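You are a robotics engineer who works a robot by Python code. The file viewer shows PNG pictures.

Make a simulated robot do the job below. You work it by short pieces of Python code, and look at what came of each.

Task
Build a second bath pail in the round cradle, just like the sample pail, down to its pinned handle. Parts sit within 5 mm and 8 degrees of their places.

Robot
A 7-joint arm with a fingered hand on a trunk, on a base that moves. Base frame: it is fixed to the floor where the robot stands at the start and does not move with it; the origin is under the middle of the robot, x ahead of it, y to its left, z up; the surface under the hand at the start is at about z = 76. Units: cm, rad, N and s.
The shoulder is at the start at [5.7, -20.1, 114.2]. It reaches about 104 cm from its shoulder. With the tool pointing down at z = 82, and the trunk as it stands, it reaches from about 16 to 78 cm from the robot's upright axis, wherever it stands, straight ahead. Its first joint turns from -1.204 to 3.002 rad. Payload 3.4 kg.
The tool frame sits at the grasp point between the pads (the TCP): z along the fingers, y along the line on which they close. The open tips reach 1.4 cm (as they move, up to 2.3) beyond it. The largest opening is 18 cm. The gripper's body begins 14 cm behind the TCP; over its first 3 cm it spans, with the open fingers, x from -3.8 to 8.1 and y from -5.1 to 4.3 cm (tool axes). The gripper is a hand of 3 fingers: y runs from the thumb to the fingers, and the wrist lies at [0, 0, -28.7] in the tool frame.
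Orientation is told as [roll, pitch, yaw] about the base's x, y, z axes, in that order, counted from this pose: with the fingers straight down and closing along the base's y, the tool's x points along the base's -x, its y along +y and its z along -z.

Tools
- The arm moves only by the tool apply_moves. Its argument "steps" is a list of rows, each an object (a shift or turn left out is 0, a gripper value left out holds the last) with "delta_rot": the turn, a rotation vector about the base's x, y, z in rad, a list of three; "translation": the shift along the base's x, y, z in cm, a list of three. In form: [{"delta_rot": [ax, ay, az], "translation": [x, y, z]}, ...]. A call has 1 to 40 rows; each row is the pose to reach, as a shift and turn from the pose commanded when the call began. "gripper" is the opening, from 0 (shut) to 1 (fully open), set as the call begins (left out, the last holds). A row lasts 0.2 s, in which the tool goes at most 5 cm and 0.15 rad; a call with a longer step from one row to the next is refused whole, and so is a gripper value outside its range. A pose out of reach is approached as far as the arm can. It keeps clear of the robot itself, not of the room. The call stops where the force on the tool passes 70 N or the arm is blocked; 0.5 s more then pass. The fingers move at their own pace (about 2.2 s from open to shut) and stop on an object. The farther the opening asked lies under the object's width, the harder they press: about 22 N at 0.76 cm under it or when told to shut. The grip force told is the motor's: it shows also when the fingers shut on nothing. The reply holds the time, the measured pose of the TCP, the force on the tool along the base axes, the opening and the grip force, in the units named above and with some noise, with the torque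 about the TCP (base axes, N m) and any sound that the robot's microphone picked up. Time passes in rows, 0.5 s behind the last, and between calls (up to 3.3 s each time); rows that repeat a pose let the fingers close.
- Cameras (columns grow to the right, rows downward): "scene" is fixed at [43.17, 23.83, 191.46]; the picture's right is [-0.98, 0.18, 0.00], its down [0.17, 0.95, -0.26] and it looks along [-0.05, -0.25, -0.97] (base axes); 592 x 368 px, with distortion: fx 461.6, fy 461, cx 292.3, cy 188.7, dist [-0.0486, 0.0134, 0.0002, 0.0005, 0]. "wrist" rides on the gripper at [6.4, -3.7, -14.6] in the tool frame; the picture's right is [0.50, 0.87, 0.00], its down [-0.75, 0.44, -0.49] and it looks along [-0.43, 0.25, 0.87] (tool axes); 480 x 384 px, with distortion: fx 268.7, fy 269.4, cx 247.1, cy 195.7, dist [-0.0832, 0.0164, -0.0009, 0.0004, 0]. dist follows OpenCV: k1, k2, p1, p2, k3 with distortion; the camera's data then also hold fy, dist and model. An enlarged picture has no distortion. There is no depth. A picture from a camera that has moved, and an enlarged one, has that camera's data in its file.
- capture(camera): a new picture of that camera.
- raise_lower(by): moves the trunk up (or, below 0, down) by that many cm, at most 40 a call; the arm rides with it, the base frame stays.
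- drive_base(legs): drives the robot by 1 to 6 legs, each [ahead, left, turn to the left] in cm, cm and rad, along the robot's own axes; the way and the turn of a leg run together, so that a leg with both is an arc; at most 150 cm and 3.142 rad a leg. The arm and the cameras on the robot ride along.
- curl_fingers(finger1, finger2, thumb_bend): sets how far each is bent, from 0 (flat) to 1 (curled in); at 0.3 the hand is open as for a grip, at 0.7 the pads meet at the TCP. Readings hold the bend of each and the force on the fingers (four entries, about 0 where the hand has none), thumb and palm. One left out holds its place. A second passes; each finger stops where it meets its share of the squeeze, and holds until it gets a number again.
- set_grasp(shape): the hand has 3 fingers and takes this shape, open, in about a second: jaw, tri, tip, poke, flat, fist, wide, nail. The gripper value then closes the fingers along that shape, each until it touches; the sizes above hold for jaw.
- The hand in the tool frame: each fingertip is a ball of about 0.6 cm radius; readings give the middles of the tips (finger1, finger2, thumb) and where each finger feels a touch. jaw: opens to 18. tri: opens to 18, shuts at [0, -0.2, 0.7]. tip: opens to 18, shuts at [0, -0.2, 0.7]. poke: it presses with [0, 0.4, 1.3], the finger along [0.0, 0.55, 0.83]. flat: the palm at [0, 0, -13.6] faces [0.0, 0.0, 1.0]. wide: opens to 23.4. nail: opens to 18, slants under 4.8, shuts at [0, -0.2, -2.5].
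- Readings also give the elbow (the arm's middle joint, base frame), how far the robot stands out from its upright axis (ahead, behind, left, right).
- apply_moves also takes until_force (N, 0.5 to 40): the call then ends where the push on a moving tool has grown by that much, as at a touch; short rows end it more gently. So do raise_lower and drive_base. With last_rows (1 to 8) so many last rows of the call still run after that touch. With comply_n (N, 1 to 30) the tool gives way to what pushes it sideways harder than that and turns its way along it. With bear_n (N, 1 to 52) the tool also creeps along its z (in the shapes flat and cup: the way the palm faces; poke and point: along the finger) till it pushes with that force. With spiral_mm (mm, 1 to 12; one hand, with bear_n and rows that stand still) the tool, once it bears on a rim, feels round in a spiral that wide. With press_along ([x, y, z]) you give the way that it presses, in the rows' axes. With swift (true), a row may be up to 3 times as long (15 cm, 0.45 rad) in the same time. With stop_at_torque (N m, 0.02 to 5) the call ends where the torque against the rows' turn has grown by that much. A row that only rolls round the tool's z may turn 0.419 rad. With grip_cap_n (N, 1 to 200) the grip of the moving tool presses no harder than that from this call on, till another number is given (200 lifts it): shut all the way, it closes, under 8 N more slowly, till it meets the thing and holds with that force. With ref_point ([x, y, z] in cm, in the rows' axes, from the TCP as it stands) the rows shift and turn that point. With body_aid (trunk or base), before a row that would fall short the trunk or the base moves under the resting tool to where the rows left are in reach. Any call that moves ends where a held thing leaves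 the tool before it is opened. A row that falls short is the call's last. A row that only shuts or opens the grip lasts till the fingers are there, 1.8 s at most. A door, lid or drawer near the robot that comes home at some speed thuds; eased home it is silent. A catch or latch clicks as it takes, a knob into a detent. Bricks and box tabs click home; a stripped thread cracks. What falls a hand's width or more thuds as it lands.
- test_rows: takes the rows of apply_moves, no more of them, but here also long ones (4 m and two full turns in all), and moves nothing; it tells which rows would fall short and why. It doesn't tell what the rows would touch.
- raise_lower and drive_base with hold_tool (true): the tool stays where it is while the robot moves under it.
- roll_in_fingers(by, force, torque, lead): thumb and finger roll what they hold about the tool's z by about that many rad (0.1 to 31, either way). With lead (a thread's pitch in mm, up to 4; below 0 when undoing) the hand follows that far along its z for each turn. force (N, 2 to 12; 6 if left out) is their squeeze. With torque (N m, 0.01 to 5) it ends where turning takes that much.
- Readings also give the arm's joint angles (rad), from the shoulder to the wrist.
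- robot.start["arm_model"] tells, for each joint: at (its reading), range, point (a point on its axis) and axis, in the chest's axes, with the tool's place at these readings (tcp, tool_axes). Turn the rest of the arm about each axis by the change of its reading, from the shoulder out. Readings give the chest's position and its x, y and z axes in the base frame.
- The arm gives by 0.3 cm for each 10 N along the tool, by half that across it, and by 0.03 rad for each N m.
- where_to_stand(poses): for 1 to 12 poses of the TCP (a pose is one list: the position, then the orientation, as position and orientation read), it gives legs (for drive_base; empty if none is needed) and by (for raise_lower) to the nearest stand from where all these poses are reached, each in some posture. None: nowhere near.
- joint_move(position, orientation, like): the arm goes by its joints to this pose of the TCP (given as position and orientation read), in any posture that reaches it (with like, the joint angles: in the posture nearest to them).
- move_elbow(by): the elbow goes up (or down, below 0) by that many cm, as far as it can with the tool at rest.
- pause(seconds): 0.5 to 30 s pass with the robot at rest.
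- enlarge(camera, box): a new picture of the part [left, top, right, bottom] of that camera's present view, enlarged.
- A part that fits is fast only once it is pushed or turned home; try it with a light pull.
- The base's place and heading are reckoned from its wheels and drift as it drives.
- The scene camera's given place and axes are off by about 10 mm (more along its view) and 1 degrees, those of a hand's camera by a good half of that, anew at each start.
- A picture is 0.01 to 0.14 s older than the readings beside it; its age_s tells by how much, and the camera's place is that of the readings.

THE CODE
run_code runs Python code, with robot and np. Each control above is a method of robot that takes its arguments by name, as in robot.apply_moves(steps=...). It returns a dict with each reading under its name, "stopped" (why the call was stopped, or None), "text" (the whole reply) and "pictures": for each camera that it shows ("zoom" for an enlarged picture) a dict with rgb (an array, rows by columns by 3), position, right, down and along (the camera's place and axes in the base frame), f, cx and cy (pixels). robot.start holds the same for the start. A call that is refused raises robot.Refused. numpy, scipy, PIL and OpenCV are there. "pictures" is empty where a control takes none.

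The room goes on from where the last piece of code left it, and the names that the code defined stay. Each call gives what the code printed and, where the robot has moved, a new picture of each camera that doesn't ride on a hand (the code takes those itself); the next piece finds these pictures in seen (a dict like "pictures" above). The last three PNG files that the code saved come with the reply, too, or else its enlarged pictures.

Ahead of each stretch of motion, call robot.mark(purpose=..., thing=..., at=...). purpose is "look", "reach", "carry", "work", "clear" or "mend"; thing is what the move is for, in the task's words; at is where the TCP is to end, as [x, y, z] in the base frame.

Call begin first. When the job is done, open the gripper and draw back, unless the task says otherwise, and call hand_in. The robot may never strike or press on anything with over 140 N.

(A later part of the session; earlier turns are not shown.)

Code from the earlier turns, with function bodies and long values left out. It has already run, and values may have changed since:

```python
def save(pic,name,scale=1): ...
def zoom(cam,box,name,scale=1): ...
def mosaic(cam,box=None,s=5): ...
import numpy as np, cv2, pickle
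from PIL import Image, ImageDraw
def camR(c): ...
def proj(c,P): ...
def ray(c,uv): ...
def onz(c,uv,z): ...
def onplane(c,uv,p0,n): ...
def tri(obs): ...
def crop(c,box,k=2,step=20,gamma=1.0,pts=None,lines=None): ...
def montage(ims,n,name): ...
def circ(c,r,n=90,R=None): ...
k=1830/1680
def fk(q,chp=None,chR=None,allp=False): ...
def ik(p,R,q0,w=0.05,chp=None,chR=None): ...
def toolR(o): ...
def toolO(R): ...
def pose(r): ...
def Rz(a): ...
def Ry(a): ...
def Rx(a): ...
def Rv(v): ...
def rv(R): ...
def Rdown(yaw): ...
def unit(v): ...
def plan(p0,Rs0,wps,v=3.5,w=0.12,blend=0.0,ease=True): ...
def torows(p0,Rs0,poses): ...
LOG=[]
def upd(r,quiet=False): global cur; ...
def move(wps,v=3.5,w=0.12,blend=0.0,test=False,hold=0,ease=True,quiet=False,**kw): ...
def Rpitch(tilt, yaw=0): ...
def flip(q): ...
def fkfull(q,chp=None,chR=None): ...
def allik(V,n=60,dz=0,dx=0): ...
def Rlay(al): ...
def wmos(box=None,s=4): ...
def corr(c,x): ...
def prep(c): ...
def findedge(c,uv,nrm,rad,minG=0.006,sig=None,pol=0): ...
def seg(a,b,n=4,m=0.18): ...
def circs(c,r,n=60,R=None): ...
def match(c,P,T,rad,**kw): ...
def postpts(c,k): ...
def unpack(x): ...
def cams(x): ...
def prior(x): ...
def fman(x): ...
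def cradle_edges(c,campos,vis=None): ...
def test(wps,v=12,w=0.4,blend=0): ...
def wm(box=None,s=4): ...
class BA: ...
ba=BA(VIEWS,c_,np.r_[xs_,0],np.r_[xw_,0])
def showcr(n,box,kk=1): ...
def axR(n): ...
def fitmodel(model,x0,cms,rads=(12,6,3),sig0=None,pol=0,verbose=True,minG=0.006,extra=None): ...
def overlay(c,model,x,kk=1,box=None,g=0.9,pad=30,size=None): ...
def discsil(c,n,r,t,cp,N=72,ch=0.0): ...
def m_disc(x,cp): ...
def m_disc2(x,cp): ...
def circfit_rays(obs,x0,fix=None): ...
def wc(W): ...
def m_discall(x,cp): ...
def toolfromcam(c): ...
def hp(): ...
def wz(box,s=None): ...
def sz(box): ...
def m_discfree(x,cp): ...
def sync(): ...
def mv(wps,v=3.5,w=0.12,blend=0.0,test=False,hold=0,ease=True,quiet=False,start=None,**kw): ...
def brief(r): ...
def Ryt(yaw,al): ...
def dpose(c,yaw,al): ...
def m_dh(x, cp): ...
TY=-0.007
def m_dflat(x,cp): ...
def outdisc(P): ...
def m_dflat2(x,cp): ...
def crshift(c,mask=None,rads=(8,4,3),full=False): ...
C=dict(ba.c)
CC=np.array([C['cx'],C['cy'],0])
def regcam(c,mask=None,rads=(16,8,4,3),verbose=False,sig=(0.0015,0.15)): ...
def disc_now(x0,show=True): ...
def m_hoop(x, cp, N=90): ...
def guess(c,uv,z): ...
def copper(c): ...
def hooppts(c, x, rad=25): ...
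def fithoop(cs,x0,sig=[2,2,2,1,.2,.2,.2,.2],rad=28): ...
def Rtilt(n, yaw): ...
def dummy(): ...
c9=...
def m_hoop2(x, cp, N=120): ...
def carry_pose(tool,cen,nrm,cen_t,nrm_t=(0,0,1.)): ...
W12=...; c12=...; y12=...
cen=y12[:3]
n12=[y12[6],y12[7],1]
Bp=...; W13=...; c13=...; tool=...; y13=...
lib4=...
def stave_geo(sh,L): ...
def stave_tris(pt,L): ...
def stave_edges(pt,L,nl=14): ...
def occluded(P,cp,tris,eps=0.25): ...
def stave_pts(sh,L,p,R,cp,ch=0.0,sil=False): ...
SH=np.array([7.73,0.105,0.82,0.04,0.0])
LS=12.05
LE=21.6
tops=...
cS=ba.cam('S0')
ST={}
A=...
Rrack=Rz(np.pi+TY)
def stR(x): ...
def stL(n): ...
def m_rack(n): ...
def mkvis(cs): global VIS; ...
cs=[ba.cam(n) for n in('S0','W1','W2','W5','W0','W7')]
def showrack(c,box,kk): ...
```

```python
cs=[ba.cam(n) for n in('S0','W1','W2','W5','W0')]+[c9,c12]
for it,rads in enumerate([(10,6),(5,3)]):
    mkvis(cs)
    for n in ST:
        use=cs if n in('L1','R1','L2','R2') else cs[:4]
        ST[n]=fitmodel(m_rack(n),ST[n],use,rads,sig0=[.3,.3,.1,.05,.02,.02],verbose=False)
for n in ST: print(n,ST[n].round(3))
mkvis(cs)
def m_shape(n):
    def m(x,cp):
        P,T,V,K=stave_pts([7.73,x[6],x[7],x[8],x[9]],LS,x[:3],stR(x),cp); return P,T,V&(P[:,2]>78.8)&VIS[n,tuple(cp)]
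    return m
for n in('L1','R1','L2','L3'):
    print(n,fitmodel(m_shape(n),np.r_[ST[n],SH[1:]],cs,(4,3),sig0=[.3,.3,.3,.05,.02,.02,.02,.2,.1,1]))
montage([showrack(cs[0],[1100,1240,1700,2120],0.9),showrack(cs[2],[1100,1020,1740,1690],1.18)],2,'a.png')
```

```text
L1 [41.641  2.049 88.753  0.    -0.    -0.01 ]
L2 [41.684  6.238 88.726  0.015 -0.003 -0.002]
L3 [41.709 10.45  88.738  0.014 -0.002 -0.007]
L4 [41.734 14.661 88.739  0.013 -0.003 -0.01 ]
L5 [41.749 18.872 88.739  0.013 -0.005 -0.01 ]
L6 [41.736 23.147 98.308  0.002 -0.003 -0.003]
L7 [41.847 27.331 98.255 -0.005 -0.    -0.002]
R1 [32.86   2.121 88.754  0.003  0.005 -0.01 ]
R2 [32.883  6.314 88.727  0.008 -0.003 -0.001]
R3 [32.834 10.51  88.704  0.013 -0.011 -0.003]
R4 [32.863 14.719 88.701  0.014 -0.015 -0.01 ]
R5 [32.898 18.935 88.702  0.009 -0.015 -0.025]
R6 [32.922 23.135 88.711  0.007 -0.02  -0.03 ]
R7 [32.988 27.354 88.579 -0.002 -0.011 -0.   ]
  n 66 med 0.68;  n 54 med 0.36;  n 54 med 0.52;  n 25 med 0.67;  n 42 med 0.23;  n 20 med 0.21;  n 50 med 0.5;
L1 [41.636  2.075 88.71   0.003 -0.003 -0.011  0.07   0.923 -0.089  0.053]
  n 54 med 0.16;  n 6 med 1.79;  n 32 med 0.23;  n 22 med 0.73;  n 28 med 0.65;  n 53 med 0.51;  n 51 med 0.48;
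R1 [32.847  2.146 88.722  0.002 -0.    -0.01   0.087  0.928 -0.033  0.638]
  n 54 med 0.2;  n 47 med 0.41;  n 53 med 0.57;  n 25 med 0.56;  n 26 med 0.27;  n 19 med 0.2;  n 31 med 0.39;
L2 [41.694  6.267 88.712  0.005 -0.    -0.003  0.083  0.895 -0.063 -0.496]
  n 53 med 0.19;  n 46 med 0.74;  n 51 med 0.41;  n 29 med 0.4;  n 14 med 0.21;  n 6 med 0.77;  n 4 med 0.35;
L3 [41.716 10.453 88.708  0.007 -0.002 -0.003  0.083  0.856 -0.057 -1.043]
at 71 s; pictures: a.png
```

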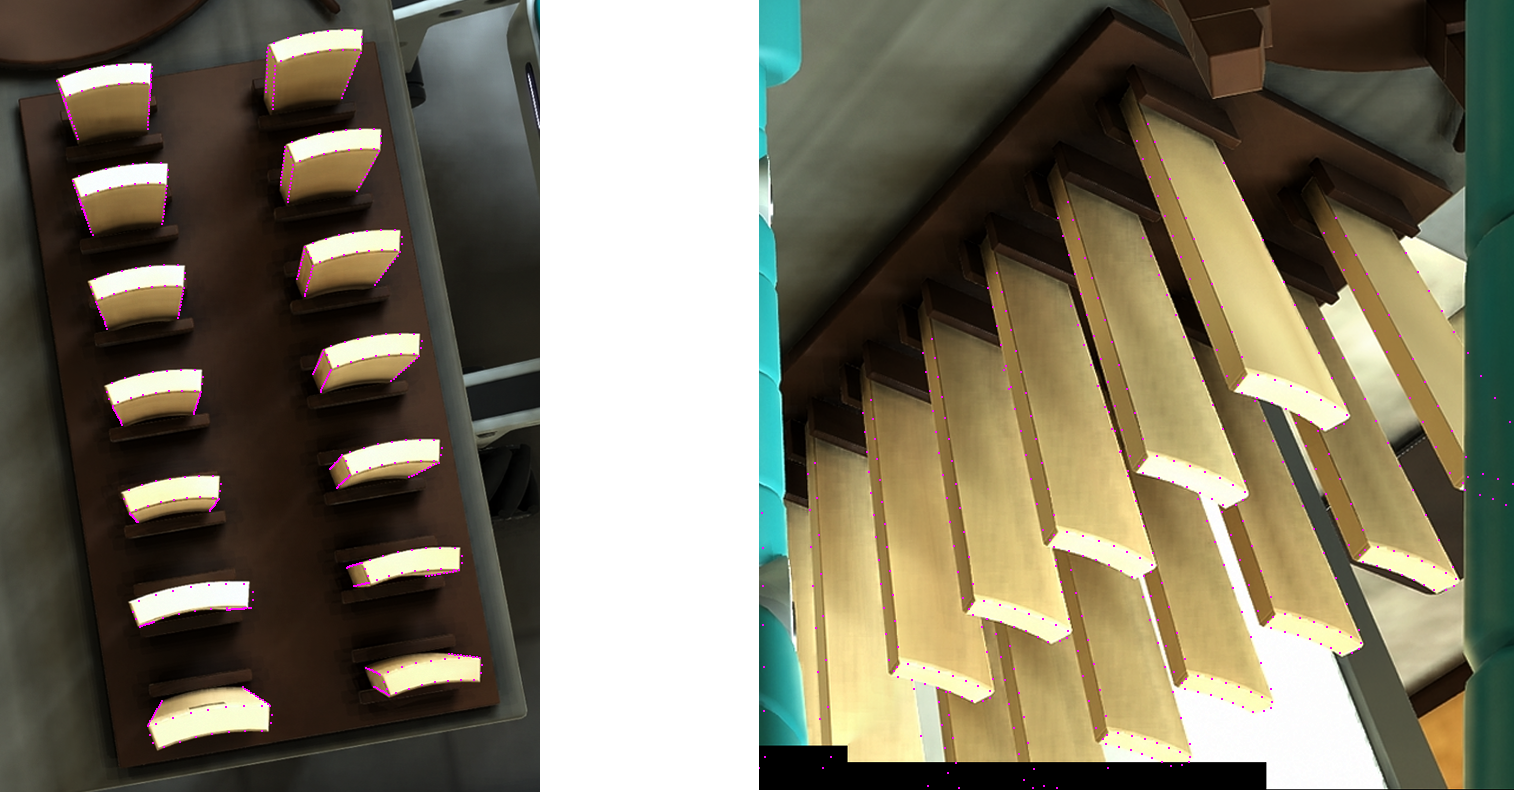

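```python
SH=np.array([7.9,0.0873,0.9,0.04,0.0]); LS=12.1; LE=21.65
RACK={}
for i in range(7):
    RACK['L%d'%(i+1)]=np.array([41.65+0.03*i,2.06+4.21*i,88.7 if i<5 else 98.25]); RACK['R%d'%(i+1)]=np.array([32.86+0.025*i,2.13+4.205*i,88.7])
def graspPose(n,opt=2,depth=1.0):
    R=Rdown(np.pi+TY) if opt==2 else Rdown(TY)
    return RACK[n]+R[:,1]*0.42+[0,0,0.65-depth],R
robot.mark(purpose='clear',thing='large hoop of the pail',at=[42.7,-12.7,91.5])
r=upd(robot.apply_moves(steps=[{}],gripper=0.86))
p,R=hp(); G=graspPose('R1')
r=mv([(p+[0,0,4.2],R)],v=2.5)
robot.mark(purpose='reach',thing='stave 1',at=[float(v) for v in G[0]])
r=mv([(np.array([36,-3,93.5]),Rdown(np.radians(162))),(G[0]+[0,0,3.2],G[1])],v=2.5,blend=1.5,gripper=0.125); print(r['fingertips'],r['joint angles'])
W=wm([120,40,400,330],4); W['tool']=toolfromcam(W); c=wc(W); print(W['tool'][0]-G[0])
def m_st(L,zmin=-1,kinds=(0,1,2),smax=None):
    def m(x,cp):
        P,T,V,K=stave_pts(SH,L,x[:3],Rv(x[3:6])@m.R0,cp); return P,T,V&(P[:,2]>zmin)&np.isin(K,kinds)
    return m
m=m_st(LS,80); m.R0=Rrack
xr=fitmodel(m,np.r_[RACK['R1'],0,0,0],[c],(16,8,4),sig0=[.3,.3,.1,.01,.01,.02]); print(xr-np.r_[RACK['R1'],0,0,0])
overlay(c,m,xr,size=700,pad=200).save('a.png')
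```

```text
t=72.7 p [43.03, -12.97, 87.24] o [-0.003, -0.006, 2.093] F [0.01, 0.25, 0.74] M [-0.03, 0.01, 0.01] w 20.2 ff [0.1, 0.0, 0.0, 0.0, 0.0, 0.1]  
t=73.6 p [43.19, -13.01, 91.6] o [-0.005, -0.006, 2.093] F [-0.8, 0.5, -0.9] M [0.02, -0.04, -0.03] w 20.2 ff [0.0, 0.0, 0.1, 0.1, 0.1, 0.0]  
t=76.1 p [32.85, 1.43, 91.66] o [-0.004, 0.003, 3.133] F [0.1, -0.4, -0.9] M [-0.01, 0.02, 0.01] w 3.18 ff [0.1, 0.1, 0.1, 0.0, 0.1, 0.0]  
[[1.96, 1.12, 0.67], [-1.99, 1.17, 0.71], [-0.01, -2.19, 0.65]] [1.14, 0.431, -1.368, 2.061, -1.934, 1.759, -0.009]
[-0.025  0.057  3.257]
  n 43 med 0.08;
[ 0.194  0.07  -0.035  0.001 -0.002 -0.   ]
at 76 s; pictures: scene, a.png
```

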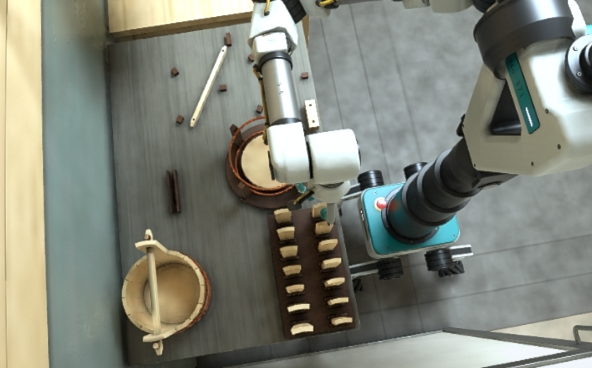

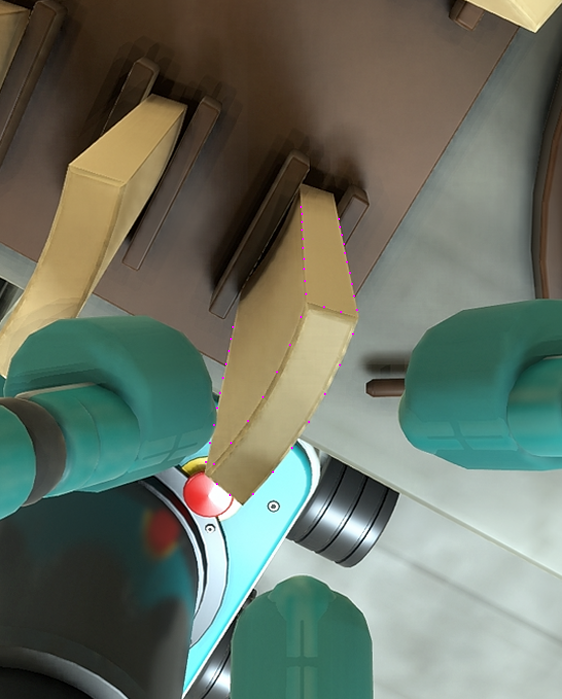

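```python
GA=SH[1]
def place_pose(psi,L=LS,dr=0.0,dt=0.0):
    a=np.radians(psi)+TY; R=Rz(a-np.pi/2)@Rx(-GA)
    rr=SH[0]+L*np.sin(GA)-0.45*np.cos(GA)+dr
    return CC+rr*np.array([np.cos(a),np.sin(a),0])+[0,0,C['zb']+L*np.cos(GA)+0.02]+dt*R[:,0],R
def tool_for(sp,inh):
    """tool pose for a stave pose sp, given the stave's pose in the hand"""
    R=sp[1]@inh[1].T; return sp[0]-R@inh[0],R
def ins_pose(psi,up,L=LS,dr=0.0,dt=0.0):
    p,R=place_pose(psi,L,dr,dt); return p+R[:,2]*up,R
def close(cap=200,n=3):
    return upd(robot.apply_moves(steps=[{}]*n,gripper=0.0,grip_cap_n=cap))
def yawpath(pa,pb,ya,yb,Rb,n=None):
    """straight carry with the yaw running from ya to yb (rad); the lean comes in on the way"""
    n=n or max(2,int(abs(yb-ya)/0.8)+1); tl=rv(Rdown(yb).T@Rb)
    return [(pa+(pb-pa)*t,Rdown(ya+(yb-ya)*t)@Rv(tl*t)) for t in np.linspace(0,1,n+1)[1:]]
G=(G[0]+np.r_[(xr[:2]-RACK['R1'][:2]),0],G[1])
r=mv([G],v=1.6)
r=close(); print(r['fingertips'])
inh=(G[1].T@(xr[:3]-G[0]),G[1].T@Rrack)
psi=270+360/14
T=tool_for(ins_pose(psi,13.2,dr=-0.5),inh)
robot.mark(purpose='carry',thing='stave 1',at=[float(v) for v in tool_for(place_pose(psi),inh)[0]])
p,R=hp(); top=np.r_[p[:2],T[0][2]]
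wps=[(p+[0,0,4],R),(top,R)]+yawpath(top,T[0],np.pi+TY,np.radians(psi-90)+TY,T[1])
if mv(wps,v=[2,3.5,3.5,3.5],blend=1.0,test=True):
    r=mv(wps,v=[2,3.5,3.5,3.5],blend=1.0); print(r['fingertips'],r['joint angles'])
    W=wm(None,4); W['tool']=toolfromcam(W)
    Image.fromarray(W['rgb']).resize((1040,848),Image.LANCZOS).save('a.png')
```

```text
t=77.3 p [33.16, 1.56, 88.38] o [0.006, 0.002, 3.137] F [-0.7, 0.7, 0.4] M [0.03, 0.02, -0.02] w 2.88 ff [0.1, 0.0, 0.0, 0.0, 0.0, 0.0]  
t=79.0 p [33.15, 1.59, 88.37] o [0.004, 0.002, 3.137] F [0.0, -0.08, 0.06] M [0.03, -0.02, 0.02] w 1.21 ff [19.2, 21.6, 0.0, 0.0, 24.6, 0.0]  
    touch [[0.16, 0.39, 0.6], [-0.12, 0.31, 0.59], [-0.01, -0.66, 0.58]]
[[0.15, 0.48, 0.44], [-0.35, 0.47, 0.45], [0.0, -1.0, 0.64]]
14 every row is in reach
t=82.5 p [47.17, -21.62, 101.8] o [-0.084, 0.003, -2.703] F [0.3, 0.3, -0.7] M [-0.02, -0.01, -0.02] w 1.22 ff [16.4, 17.1, 0.0, 0.0, 28.4, 0.1]  
    touch [[0.3, 0.01, 0.75], [-0.19, -0.01, 0.72], [0.02, -1.0, 0.62]]
[[0.29, 0.31, 0.51], [-0.17, 0.37, 0.43], [-0.05, -1.16, 0.68]] [1.375, 0.998, -1.306, 1.817, -1.587, 1.655, -1.203]
at 82 s; pictures: scene, a.png
```

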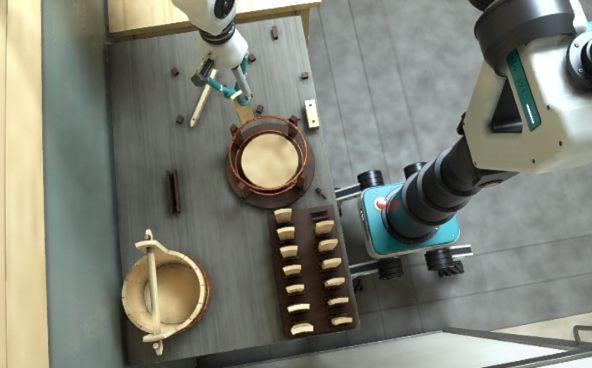

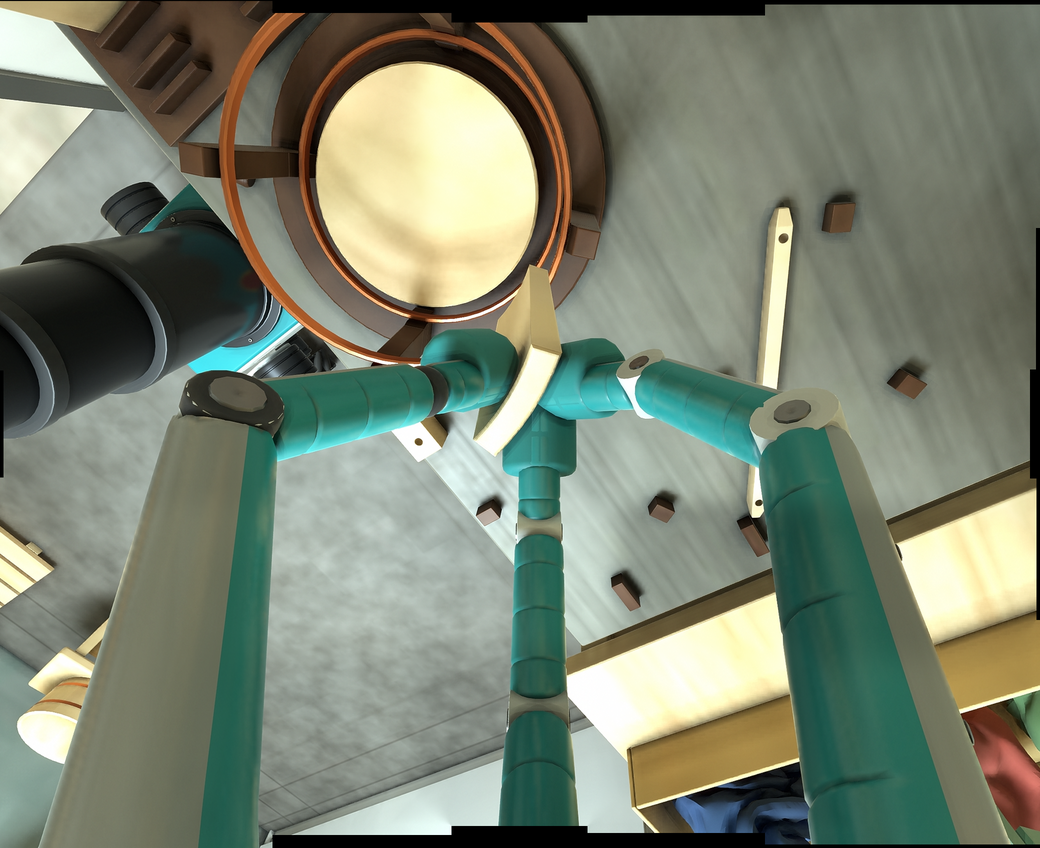

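```python
PLACED={}
def ring_tris(c,r0,r1,z0,z1,n=24):
    t=np.linspace(0,2*np.pi,n+1); T=[]
    def P(r,z,i): return c+[r*np.cos(t[i]),r*np.sin(t[i]),z]
    for i in range(n):
        for (ra,za),(rb,zb) in(((r0,z1),(r1,z1)),((r1,z0),(r1,z1)),((r0,z0),(r0,z1))):
            T+=[[P(ra,za,i),P(ra,za,i+1),P(rb,zb,i+1)],[P(ra,za,i),P(rb,zb,i+1),P(rb,zb,i)]]
    return np.array(T)
def post_tris():
    T=[]
    for kk in range(4):
        Q=postpts(C,kk)[0]
        for i in range(8): T+=[[Q[i,0],Q[i,1],Q[i+1,1]],[Q[i,0],Q[i+1,1],Q[i+1,0]]]
        for s in(0,1):
            for i in range(7): T.append([Q[8,s],Q[i,s],Q[i+1,s]])
    return np.array(T)
FIX=np.vstack([ring_tris(CC,0,7.2,79.13,80.4),ring_tris(CC,8.02,8.64,78.65,79.7),ring_tris(CC,8.68,9.3,86.1,87.15)]); POST=post_tris()
def st_tris(p,R,L): return p+stave_tris(stave_geo(SH,L),L)@R.T
def world_tris(extra=None,posts=True):
    T=[FIX]+([POST] if posts else [])+[st_tris(*v) for v in PLACED.values()]
    if extra is not None: T.append(extra)
    return np.vstack(T)
def reg2(c,extra=None,verbose=True,rads=(16,8,4,3)):
    P=cradle_edges(C,c['position'])[0]; vis=~occluded(P,c['position'],world_tris(extra,False))&~occluded(P,c['position'],POST,eps=0.6)
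    return regcam(c,lambda P_:vis,rads,verbose)
def m_stave(L,R0_,tris,ch=0.0):
    cache={}
    def m(x,cp):
        R=Rv(x[3:6])@R0_; P,T,V,K=stave_pts(SH,L,x[:3],R,cp)
        key=tuple(cp)
        if key not in cache: cache[key]=~occluded(P,cp,tris)&~occluded(stave_pts(SH,L,x[:3],R,cp,ch=-0.02)[0],cp,st_tris(x[:3],R,L),eps=0.1)
        return P,T,V&cache[key]
    return m
def rel(sp,psi,L=LS):
    """top and foot of a stave against its place: tangential, outward, up; and twist"""
    p,R=sp; pt,Rt=place_pose(psi,L)
    return ((p-pt)@Rt).round(2),((p-R[:,2]*L-pt+Rt[:,2]*L)@Rt).round(2),np.degrees(rv(Rt.T@R)).round(1)
def measure(W,inh,L=LS,rads=(20,10,5,3),show=True,scene=False):
    p,R=W['tool']; sp=(p+R@inh[0],R@inh[1])
    c=reg2(wc(W),st_tris(*sp,L)); sp=(sp[0]+c['dpos'],sp[1])
    m=m_stave(L,sp[1],world_tris()); x=fitmodel(m,np.r_[sp[0],0,0,0],[c],rads,sig0=[.3,.3,.15,.04,.04,.05])
    ims=[overlay(c,m,x,size=520,pad=90)]
    if scene:
        u=proj(robot.start['pictures']['scene'],np.array([x[:3],x[:3]-sp[1][:,2]*L])); b=np.r_[u.min(0)-22,u.max(0)+22]
        S=sz(b); ims.append(overlay(S,m,x,size=520,pad=40))
    if show: montage(ims,2,'a.png')
    sp=(x[:3],Rv(x[3:6])@sp[1]); return sp,c
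sp,c=measure(W,inh,scene=True); p,R=W['tool']
print(rel(sp,psi),'inh',R.T@(sp[0]-c['dpos']-p),np.degrees(rv((R@inh[1]).T@sp[1])),inh[0])
```

```text
reg n 146 med 0.3 shift [-0.01  -0.071 -0.007] [-0. -0. -0.]
  n 53 med 0.35;
(array([-0.03, -0.5 , 13.03]), array([ 0.08, -0.39, 13.04]), array([ 0.5, -0.5, -0.2])) inh [ 0.018 -0.529 -0.567] [ 0.447 -0.729  0.013] [ 0.    -0.42  -0.315]
at 82 s; pictures: a.png
```

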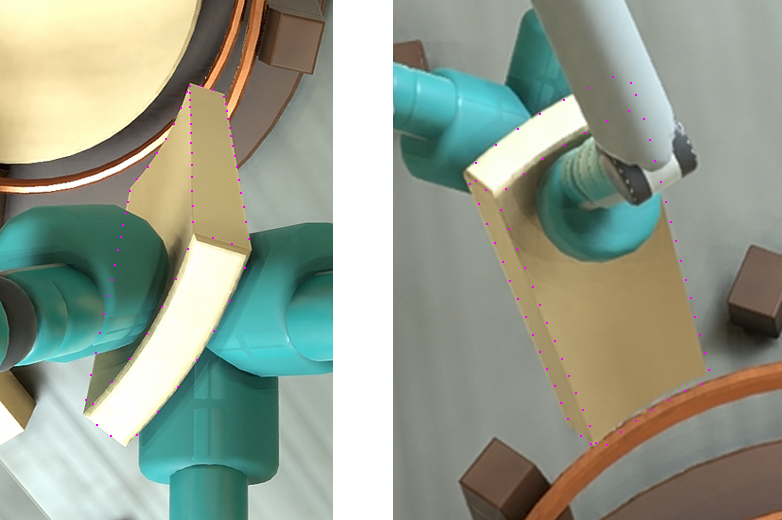

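```python
def sview(pts,pad=22):
    u=proj(robot.start['pictures']['scene'],np.array(pts)); b=np.r_[u.min(0)-pad,u.max(0)+pad]; b=np.clip(b,0,[592,368,592,368]); return sz(b)
S=sview([sp[0],sp[0]-sp[1][:,2]*LS])
def m_sh(R0_):
    def m(x,cp):
        R=Rv(x[3:6])@R0_; sh=[7.9,x[6],x[7],x[8],x[9]]; L=x[10]
        P,T,V,K=stave_pts(sh,L,x[:3],R,cp); return P,T,V
    return m
m=m_sh(sp[1]); x=fitmodel(m,np.r_[sp[0],0,0,0,SH[1:],LS],[c,S],(6,4,3,3),sig0=[.3,.3,.3,.04,.04,.05,.01,.1,.1,1,.2]); print(x, rel((x[:3],Rv(x[3:6])@sp[1]),psi))
montage([overlay(c,m,x,size=760,pad=30),overlay(S,m,x,size=760,pad=20)],2,'a.png')
```

```text
n 53 med 0.14;  n 56 med 0.39;
[ 46.753 -20.924 102.516  -0.001   0.001   0.002   0.081   0.908   0.055   0.117  11.985] (array([-0.11, -0.54, 13.22]), array([ 0.02, -0.42, 13.22]), array([ 0.6, -0.6, -0.1]))
at 82 s; pictures: a.png
```

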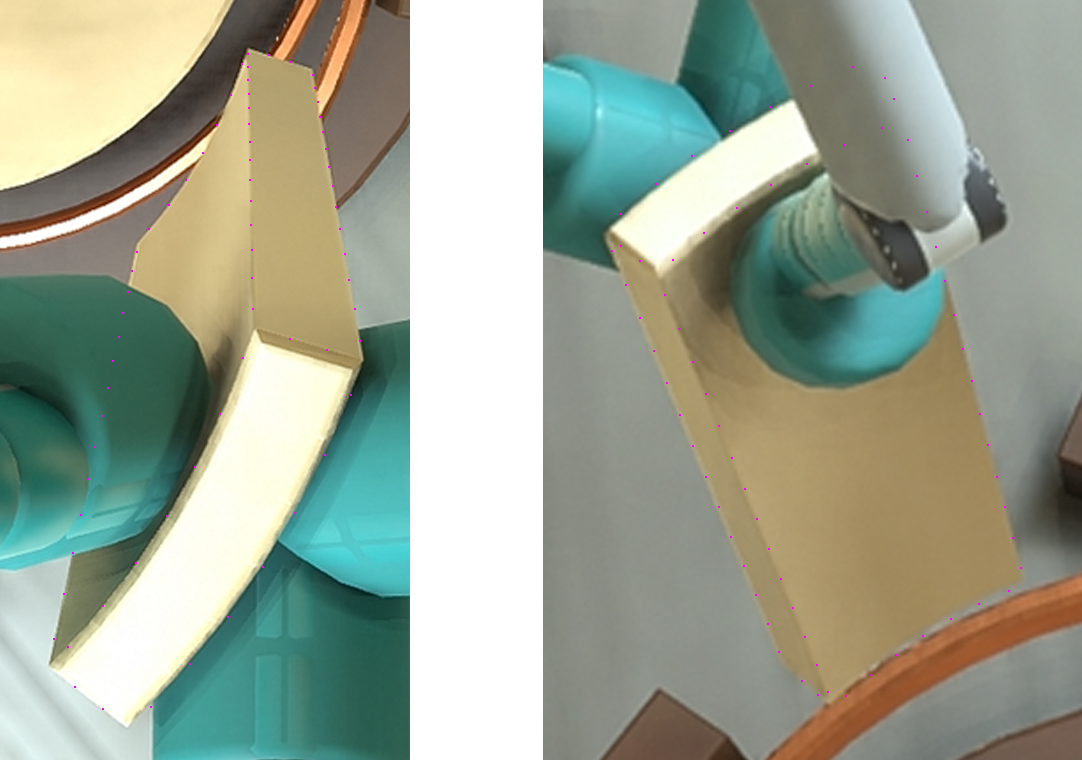

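```python
SH=np.array([7.9,0.0873,0.905,0.05,0.0]); LS=12.02; LE=21.6
sp=(x[:3],Rv(x[3:6])@sp[1])
def inhand(sp,tool): return (tool[1].T@(sp[0]-tool[0]),tool[1].T@sp[1])
tool=W['tool']; inh2=inhand(sp,tool)
wps=[tool_for(ins_pose(psi,11,dr=-0.42),inh2),tool_for(ins_pose(psi,7.5,dr=-0.25),inh2),tool_for(ins_pose(psi,3.8,dr=-0.05),inh2)]
r=mv(wps,v=1.5,start=tool,blend=0.7)
def measure(inh,L=LS,rads=(16,8,4,3),show=True,s=4,box=None):
    W=wm(box,s); W['tool']=toolfromcam(W); p,R=W['tool']; sp=(p+R@inh[0],R@inh[1])
    c=reg2(wc(W),st_tris(*sp,L)); sp=(sp[0]+c['dpos'],sp[1])
    S=sview([sp[0],sp[0]-sp[1][:,2]*L])
    m=m_stave(L,sp[1],world_tris()); x=fitmodel(m,np.r_[sp[0],0,0,0],[c],rads,sig0=[.3,.3,.15,.04,.04,.05],verbose=False)
    m=m_stave(L,sp[1],world_tris()); x2=fitmodel(m,x,[c,S],(5,3,3),sig0=[.1,.1,.1,.02,.02,.03]); print('  both-wrist',(x2-x).round(3))
    if show: montage([overlay(c,m,x2,size=520,pad=90),overlay(S,m,x2,size=520,pad=40)],2,'a.png')
    sp=(x2[:3],Rv(x2[3:6])@sp[1]); return sp,c,W
inhN=(inh2[0]-tool[1].T@c['dpos'],inh2[1])
sp,c,W=measure(inhN); print(rel(sp,psi))
```

```text
t=84.7 p [46.64, -21.25, 92.5] o [-0.099, 0.01, -2.704] F [0.7, 0.4, -0.8] M [0.02, -0.02, -0.03] w 1.21 ff [16.4, 18.0, 0.0, 0.0, 28.7, 0.1]  
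    touch [[0.38, -0.05, 0.63], [-0.24, 0.0, 0.71], [0.07, -0.97, 0.59]]
reg n 113 med 0.4 shift [ 0.017  0.048 -0.065] [ 0. -0. -0.]
  n 52 med 0.26;  n 58 med 0.25;
  both-wrist [ 0.     0.001  0.007 -0.    -0.     0.   ]
(array([ 0.13, -0.23,  3.87]), array([ 0.19, -0.3 ,  3.87]), array([-0.4, -0.3, -0.3]))
at 85 s; pictures: scene, a.png
```

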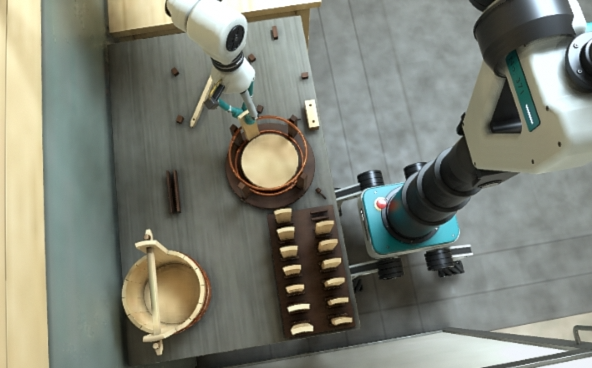

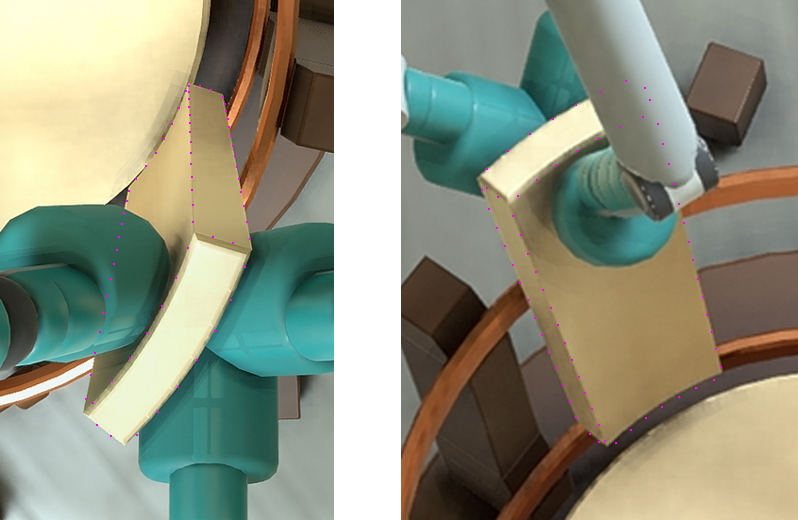

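```python
tool=W['tool']; inh2=inhand(sp,tool); inhN=(inh2[0]-tool[1].T@c['dpos'],inh2[1])
wps=[tool_for(ins_pose(psi,3.45,dr=-0.02),inh2),tool_for(ins_pose(psi,-0.25,dr=-0.02),inh2)]
r=mv(wps,v=[0.3,0.45],start=tool,ease=False,until_force=3.5)
sp,c,W=measure(inhN); print(rel(sp,psi))
```

```text
t=87.6 p [46.83, -21.0, 88.57] o [-0.093, 0.023, -2.697] F [0.4, 0.3, 1.9] M [0.01, 0.04, 0.0] w 1.28 ff [16.3, 17.8, 0.0, 0.0, 29.5, 0.1] STOP: stopped in row 10: the force on the tool changed by as much as was asked; the commanded pose now lies on the row's line, as far along as the tool got
    touch [[0.26, 0.01, 0.62], [-0.21, 0.03, 0.68], [0.04, -0.98, 0.65]]
    stopped in row 10 the force on the tool changed by as much as was asked; the commanded pose now lies on the row's line, as far along as the tool got
reg n 101 med 0.45 shift [ 0.043 -0.061 -0.09 ] [-0.  0. -0.]
  n 36 med 0.23;  n 41 med 0.28;
  both-wrist [ 0.015  0.013  0.045  0.001 -0.     0.001]
(array([-0.05,  0.06, -0.03]), array([ 0.01, -0.03, -0.03]), array([-0.5, -0.3,  0.5]))
at 88 s; pictures: scene, a.png
```

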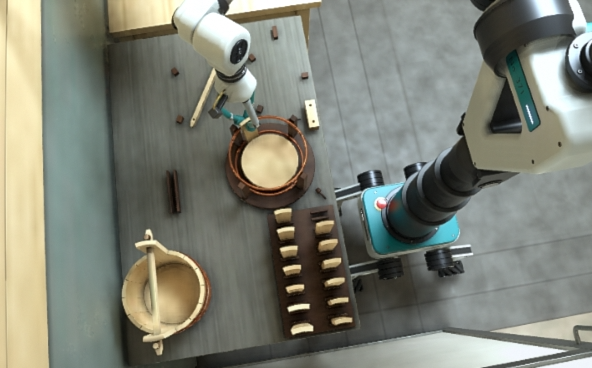

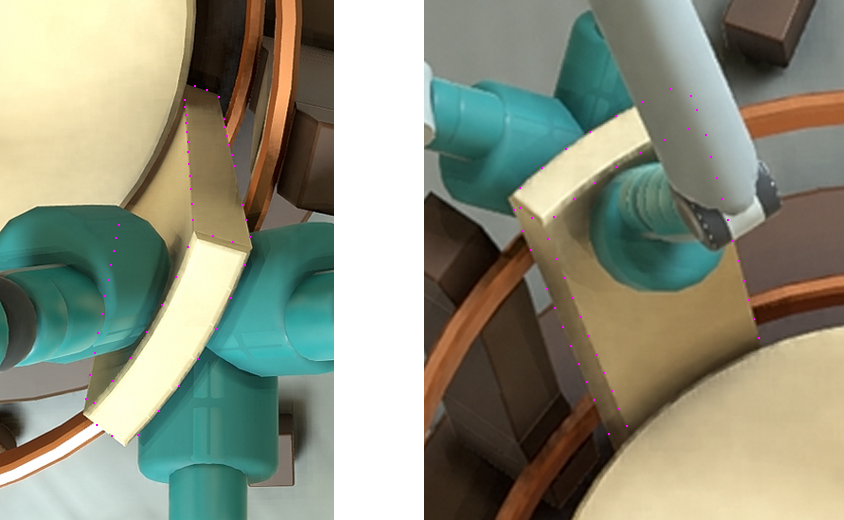

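```python
PLACED[psi]=(sp[0],sp[1],LS)
YAW=np.radians(psi-90)+TY
def wrap(a): return (a+np.pi)%(2*np.pi)-np.pi
def fetch(n,label,opt=2,depth=1.0,zt=92.5,via=None,cap=200):
    """release the stave just placed, go to rack stave n and pinch it"""
    global YAW,inh,RACKOFF
    p,R=hp(); G=graspPose(n,opt,depth); G=(G[0]+RACKOFF,G[1]); yg=(np.pi if opt==2 else 0)+TY
    robot.mark(purpose='clear',thing=PREV,at=[float(v) for v in p+[0,0,3]])
    upd(robot.apply_moves(steps=[{}],gripper=0.107),True)
    a=p-R[:,2]*3.0-R[:,1]*0.15; b=np.r_[G[0][:2],max(zt,G[0][2]+3.5)]
    a2=np.r_[a[:2],max(a[2]+0.3,zt)]
    mid=[] if via is None else [np.asarray(v,float) for v in via]
    pts=[a2]+mid+[b]; dist=np.r_[0,np.cumsum([np.linalg.norm(pts[i+1]-pts[i]) for i in range(len(pts)-1)])]
    nseg=max(3,int(abs(yg-YAW)/0.7)+1); ts=np.unique(np.r_[np.linspace(0,1,nseg+1),dist/dist[-1]])[1:]
    wps=[(a,R)]+[(np.array([np.interp(t*dist[-1],dist,[q[j] for q in pts]) for j in range(3)]),Rdown(YAW+(yg-YAW)*t)) for t in ts]+[G]
    v=[1.8]+[4]*len(ts)+[1.5]
    robot.mark(purpose='reach',thing=label,at=[float(v_) for v_ in G[0]])
    assert mv(wps,v=v,w=0.14,blend=0.8,test=True)
    r=mv(wps,v=v,w=0.14,blend=0.8,gripper=0.125,quiet=True); YAW=yg
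    if r['stopped'] or max(r['finger forces'])>1: brief(r); raise Exception('touch on the way in')
    r=close(cap); L=stL(n)
    W=wm([150,60,350,300],4); W['tool']=toolfromcam(W); c=wc(W); p,R=W['tool']
    m=m_stave(L,Rrack,np.zeros((0,3,3))); mm=lambda x,cp:(lambda P,T,V:(P,T,V&(P[:,2]>79)))(*m(x,cp))
    x=fitmodel(mm,np.r_[RACK[n]+[0,0,0.15]+RACKOFF,0,0,0],[c],(22,12,5,3),sig0=[.3,.3,.1,.02,.02,.05])
    inh=inhand((x[:3],Rv(x[3:6])@Rrack),W['tool']); print('in hand',inh[0],'rack off',x-np.r_[RACK[n],0,0,0],'tool err',p-G[0])
    return overlay(c,mm,x,size=400,pad=60)
def check_placed(name='b.png',fit=True,size=620):
    S=corr(mosaic('scene',[222,105,318,205],6),ba.xs); lines=[]
    for ps in list(PLACED):
        p,R,L=PLACED[ps]
        others=np.vstack([FIX,POST]+[st_tris(*v) for q,v in PLACED.items() if q!=ps])
        m=m_stave(L,R,others); x=fitmodel(m,np.r_[p,0,0,0],[S],(5,3),sig0=[.15,.15,.02,.01,.01,.02],verbose=False)
        if fit: PLACED[ps]=(x[:3],Rv(x[3:6])@R,L)
        t,f,a=rel((x[:3],Rv(x[3:6])@R),ps,L); print('  %.0f: top %s foot %s ang %s'%(ps,t,f[:2],a))
    return crop(S,[130,130,690,700],size/570,0,1.0)
RACKOFF=np.array([0.1,0.05,0]); PREV='stave 1'
im=fetch('L1','stave 2',depth=0.65)
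montage([im,check_placed()],2,'a.png')
```

```text
12 every row is in reach
t=93.9 p [41.92, 1.56, 88.91] o [0.003, 0.002, 3.132] F [0.17, 0.19, -0.06] M [0.04, 0.01, 0.01] w 1.17 ff [21.5, 20.5, 0.0, 0.0, 26.3, 0.1]  
    touch [[-0.02, 0.31, 0.48], [-0.2, 0.23, 0.5], [0.0, -0.69, 0.61]]
  n 36 med 0.16;
in hand [-0.061 -0.229 -0.162] rack off [-0.123 -0.099  0.214  0.011 -0.014 -0.045] tool err [-0.162  0.042  0.053]
  296: top [-0.07  0.18  0.06] foot [0.05 0.05] ang [-0.6 -0.6 -0.2]
at 94 s; pictures: scene, a.png
```

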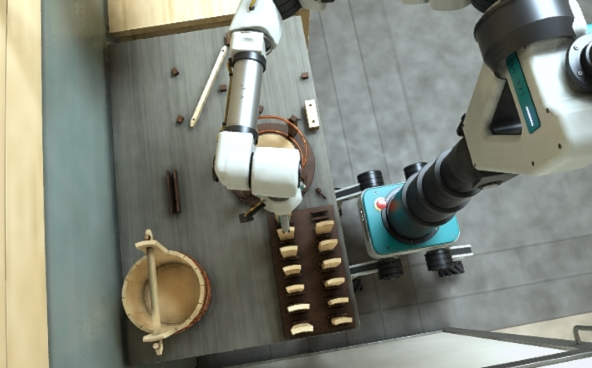

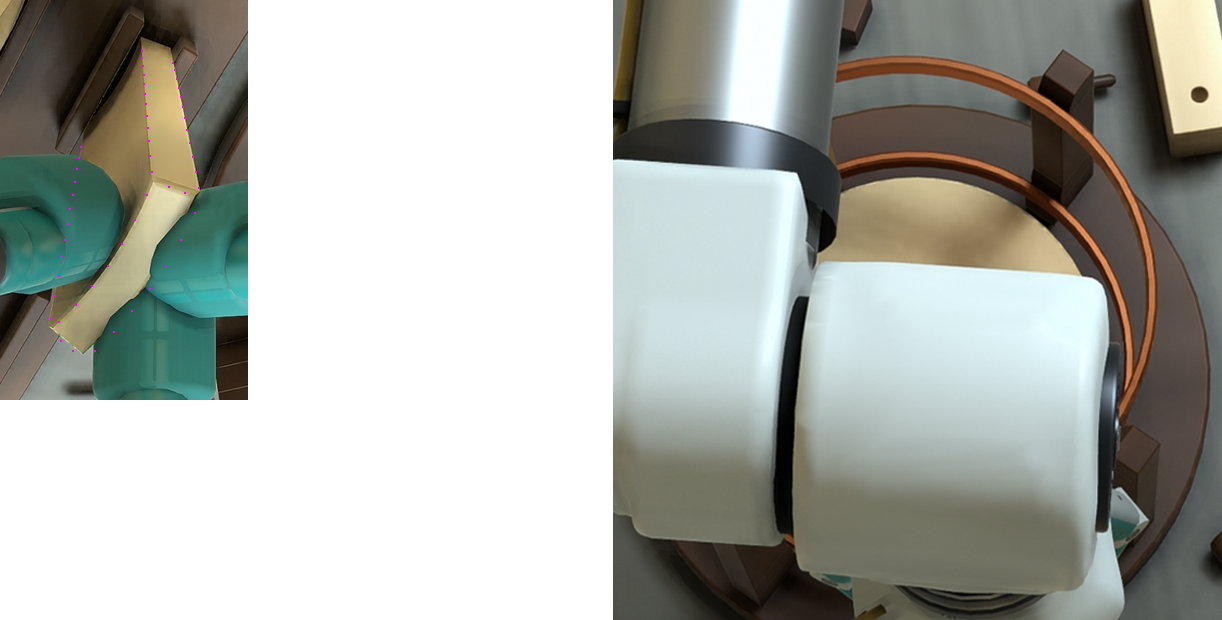

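```python
PLACED[psi]=(sp[0],sp[1],LS); print(inhN[0],rv(inhN[1].T@np.array([[-1,0,0],[0,1,0],[0,0,-1.]])))
def score(m,x,cs):
    s=0
    for c in cs:
        P,T,V=m(x,c['position'])[:3]; uv=proj(c,P); e,nr,ok=match(c,P,T,2.0); d=np.abs(((e-uv)*nr).sum(1))
        s+=(np.exp(-(d/0.8)**2)*(ok&V)).sum()
    return s
def multifit(mk,x0,cs,sig0,spread,n=10,rads=(8,5,3)):
    best=[]; rg=np.random.default_rng(1)
    for i in range(n):
        xi=np.array(x0,float)+(rg.normal(size=len(x0))*spread if i else 0); m=mk()
        x=fitmodel(m,xi,cs,rads,sig0=sig0,verbose=False); x=fitmodel(m,x,cs,(3,),sig0=sig0,verbose=False); best.append((score(m,x,cs),x))
    best.sort(key=lambda b:-b[0]); print('  scores',[round(b[0]) for b in best[:6]]); return best[0][1]
def inhand_rack(n,opt=2,depth=1.0):
    L=stL(n); W=wm([150,60,350,300],4); W['tool']=toolfromcam(W); c=wc(W); p,R=W['tool']
    def mk():
        m=m_stave(L,Rrack,np.zeros((0,3,3))); return lambda x,cp:(lambda P,T,V:(P,T,V&(P[:,2]>79)))(*m(x,cp))
    p0=p+R@[0,-0.53,0.4-depth]; p0[2]=RACK[n][2]+0.2
    x=multifit(mk,np.r_[p0,0,0,0],[c],[.3,.3,.15,.02,.02,.05],np.array([.15,.07,.1,.007,.01,.012]),n=14)
    inh=inhand((x[:3],Rv(x[3:6])@Rrack),W['tool']); print('in hand',inh[0],'rack off',x-np.r_[RACK[n],0,0,0])
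    return inh,overlay(c,mk(),x,size=400,pad=60)
inh,im=inhand_rack('L1',depth=0.65); im.save('a.png')
```

```text
[ 0.06  -0.565 -0.655] [-0.004  0.015  0.003]
  scores [27, 26, 17, 14, 10, 8]
in hand [ 0.099 -0.386 -0.233] rack off [ 0.039  0.057  0.285 -0.01   0.009 -0.056]
at 94 s; pictures: a.png
```

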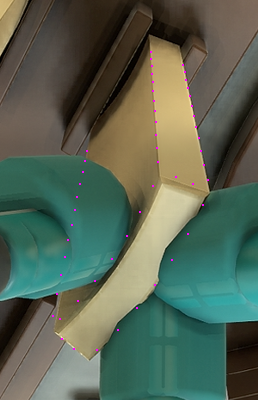

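```python
def deliver(psi,side,label,L=LS,opt=2,late=False,dt0=0.5,dr=(-0.55,-0.25),up=4.0,stop_high=False):
    global YAW
    p,R=hp(); yt=np.radians(psi-90 if opt==2 else psi+90)+TY
    yt=np.pi+wrap(yt-np.pi) if abs(psi-90)>1 else 0+TY
    T0=tool_for(ins_pose(psi,13.3,L,dr=dr[0],dt=side*dt0),inh)
    T1=tool_for(ins_pose(psi,8.5,L,dr=dr[0]*0.8+dr[1]*0.2,dt=side*dt0*0.9),inh); T2=tool_for(ins_pose(psi,up,L,dr=dr[1],dt=side*dt0*0.7),inh)
    robot.mark(purpose='carry',thing=label,at=[float(v) for v in tool_for(place_pose(psi,L),inh)[0]])
    y0=YAW+(0 if late else np.clip(yt-YAW,-0.35,0.35))
    top=np.r_[p[:2],T0[0][2]+0.6]
    wps=[(p+[0,0,3.5],R),(top,Rdown(y0))]+yawpath(top,T0[0]+[0,0,0.6],y0,yt,T0[1]); v=[1.8]+[3.8]*(len(wps)-1)
    if stop_high: wps+=[T0]; v+=[2]
    else: wps+=[T0,T1,T2]; v+=[2,2,1.8]
    assert mv(wps,v=v,w=0.14,blend=0.8,test=True)
    r=mv(wps,v=v,w=0.14,blend=0.8); YAW=yt; print('q',r['joint angles'])
def measure(inh_,psi,L=LS,s=4,box=None,name='a.png',n=10):
    global sp,W,c,inhN,inh2
    W=wm(box,s); W['tool']=toolfromcam(W); p,R=W['tool']; sp=(p+R@inh_[0],R@inh_[1])
    c=reg2(wc(W),st_tris(*sp,L)); sp=(sp[0]+c['dpos'],sp[1])
    S=sview([sp[0],sp[0]-sp[1][:,2]*L]); tr=world_tris()
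    m=m_stave(L,sp[1],tr)
    x=multifit(lambda:m,np.r_[sp[0],0,0,0],[c],[.3,.3,.15,.04,.04,.05],np.array([.08,.08,.08,.01,.01,.015]),n=n)
    m=m_stave(L,sp[1],tr); sS=score(m,x,[S]); x2=fitmodel(m,x,[c,S],(5,3,3),sig0=[.1,.1,.1,.02,.02,.03],verbose=False); sS2=score(m,x2,[S])
    print('  scene score',round(sS),round(sS2),'wrist',round(score(m,x,[c])),round(score(m,x2,[c])),(x2-x).round(3))
    if sS2<18: x2=x
    montage([overlay(c,m,x2,size=440,pad=70),overlay(S,m,x2,size=440,pad=40)],2,name)
    sp=(x2[:3],Rv(x2[3:6])@sp[1]); inh2=inhand(sp,W['tool']); inhN=(inh2[0]-R.T@c['dpos'],inh2[1])
    print('  top %s foot %s ang %s'%rel(sp,psi,L),'inh',inhN[0])
psi=270+2*360/14
deliver(psi,-1,'stave 2')
measure(inh,psi)
```

```text
17 every row is in reach
t=97.9 p [50.04, -18.31, 92.84] o [-0.092, 0.018, -2.2] F [-1.4, -0.5, -0.4] M [-0.04, 0.0, 0.01] w 1.16 ff [17.5, 18.1, 0.0, 0.0, 29.7, 0.0]  
    touch [[0.07, 0.13, 0.68], [-0.35, 0.01, 0.69], [0.0, -0.84, 0.63]]
q [1.253, 0.857, -1.342, 1.656, -1.696, 1.564, -1.74]
reg n 114 med 0.4 shift [0.027 0.008 0.019] [ 0.    -0.001 -0.   ]
  scores [41, 40, 40, 39, 39, 39]
  scene score 36 43 wrist 42 41 [-0.007 -0.02  -0.092  0.001  0.    -0.002]
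  top [-0.24 -0.25  3.97] foot [-0.55 -0.3   3.98] ang [-0.2  1.4  0.1] inh [ 0.01  -0.489 -0.337]
at 98 s; pictures: scene, a.png
```

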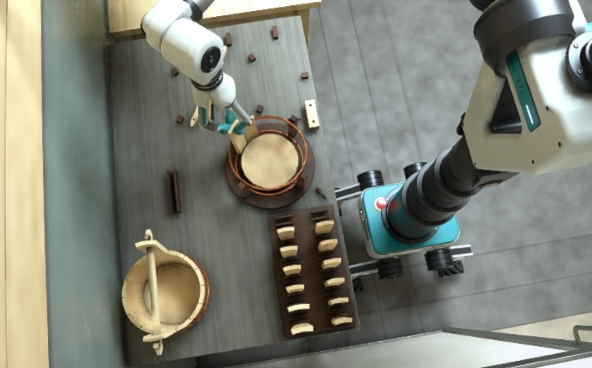

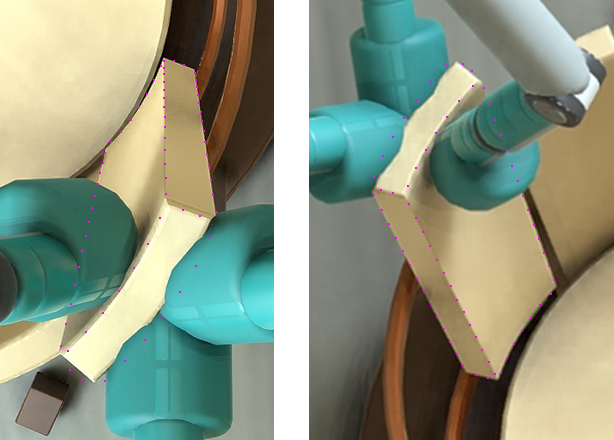

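```python
def check_placed(keys=None,extra=None,size=520,minscore=20):
    S=corr(mosaic('scene',[222,105,318,205],6),ba.xs)
    for ps in (keys or list(PLACED)):
        p,R,L=PLACED[ps]
        others=np.vstack([FIX,POST]+[st_tris(*v) for q,v in PLACED.items() if q!=ps]+([extra] if extra is not None else []))
        m=m_stave(L,R,others); x=fitmodel(m,np.r_[p,0,0,0],[S],(5,3),sig0=[.15,.15,.02,.01,.01,.02],verbose=False); sc=score(m,x,[S])
        if sc>=minscore:
            PLACED[ps]=(x[:3],Rv(x[3:6])@R,L); t,f,a=rel(PLACED[ps][:2],ps,L); print('  %.0f: top %s foot %s ang %s score %d'%(ps%360,t,f[:2],a,sc))
    return crop(S,[130,130,690,700],size/570,0,1.0)
def seat(psi,L=LS,dt=0.0,dr=-0.02,f=3.5,check=True):
    tool=W['tool']; up=rel(sp,psi,L)[1][2]
    wps=[tool_for(ins_pose(psi,min(up-0.2,3.5),L,dr=dr,dt=dt*2),inh2),tool_for(ins_pose(psi,-0.3,L,dr=dr,dt=dt),inh2)]
    r=mv(wps,v=[0.3,0.45],start=tool,ease=False,until_force=f,quiet=True); print('t',r['clock'],'F',r['wrist_force'],(r['stopped'] or '')[:18],r['finger forces'])
    if check:
        measure(inhN,psi,L,n=5)
        if abs(rel(sp,psi,L)[0][2])<0.25: PLACED[psi]=(sp[0],sp[1],L); return True
        print('NOT SEATED'); return False
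check_placed(extra=st_tris(*sp,LS))
ok=seat(psi,dt=-0.02)
```

```text
296: top [-0.03  0.13  0.06] foot [0.01 0.  ] ang [-0.6 -0.2 -0.2] score 22
t 100.8 F [-0.7, 0.6, 1.0] stopped in row 11: [17.2, 17.9, 0.0, 0.0, 28.6, 0.0]
reg n 77 med 0.53 shift [-0.036  0.07  -0.1  ] [-0.    -0.001  0.   ]
  scores [30, 30, 30, 30, 30]
  scene score 19 25 wrist 31 29 [-0.013 -0.026 -0.084  0.    -0.    -0.002]
  top [-0.14  0.01  0.45] foot [-0.18 -0.09  0.45] ang [-0.5  0.2  1.2] inh [ 0.044 -0.54  -0.51 ]
NOT SEATED
at 101 s; pictures: scene, a.png
```

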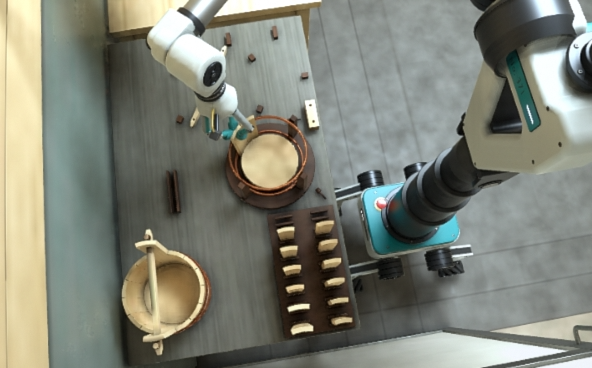

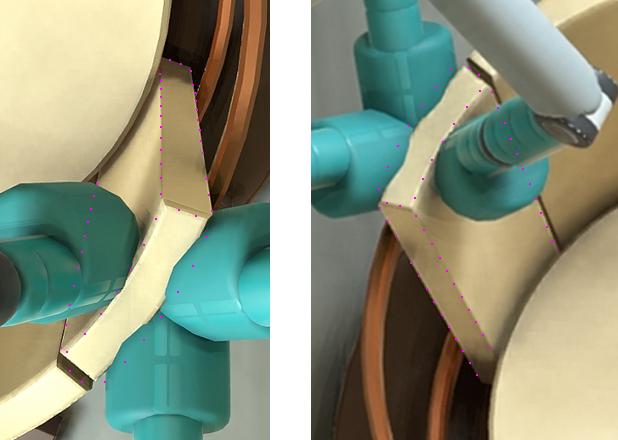

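```python
print([l['position'] for l in LOG[-3:]], W['tool'][0], c['dpos'])
montage([crop(c,[900,660,1160,940],2.6,0,1.6),],1,'a.png')
```

```text
[[41.92, 1.56, 88.91], [50.04, -18.31, 92.84], [49.99, -18.42, 89.2]] [ 49.892 -18.384  89.207] [-0.036  0.07  -0.1  ]
at 101 s; pictures: a.png
```

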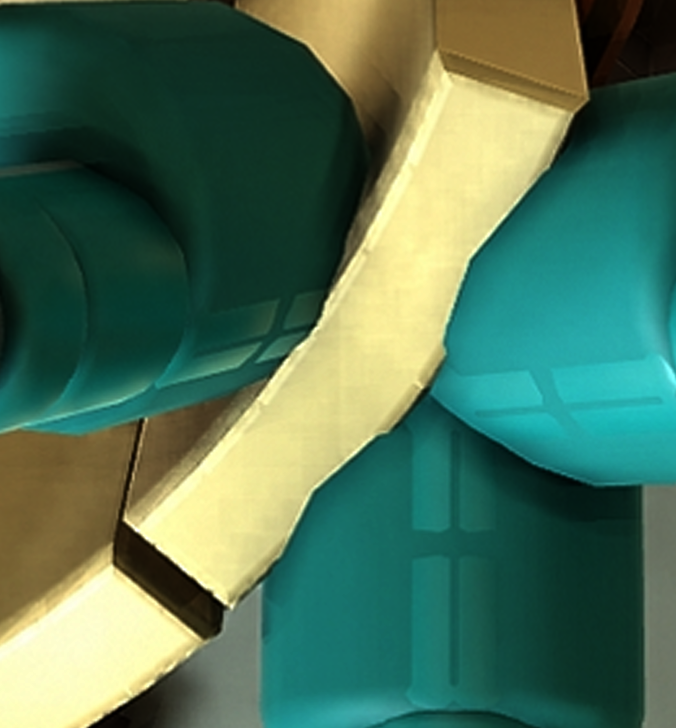

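```python
def stave_pts(sh,L,p,R,cp,ch=0.0,sil=False):
    P,T,K,N=stave_edges(stave_geo(sh,L),L)
    P=p+(P-(ch+0.04*(K==2)*(ch==0))[:,None]*N.sum(1))@R.T; T=T@R.T; N=N@R.T
    v=cp-P; v/=np.linalg.norm(v,axis=1,keepdims=True); f=(N*v[:,None]).sum(-1)
    return P,T,(f>0.0).any(1),K
LS=12.08; LE=21.65
inhN=(np.array([0.03,-0.5,-0.2]),inhN[1])
measure(inhN,psi,n=12)
```

```text
reg n 78 med 0.53 shift [-0.036  0.07  -0.101] [-0.    -0.001  0.   ]
  scores [32, 31, 31, 31, 31, 31]
  scene score 22 23 wrist 32 31 [ 0.002 -0.016 -0.019  0.001 -0.     0.004]
  top [-0.2  -0.05  0.3 ] foot [-0.16 -0.07  0.3 ] ang [-0.1 -0.2  1. ] inh [ 0.106 -0.595 -0.363]
at 101 s; pictures: a.png
```

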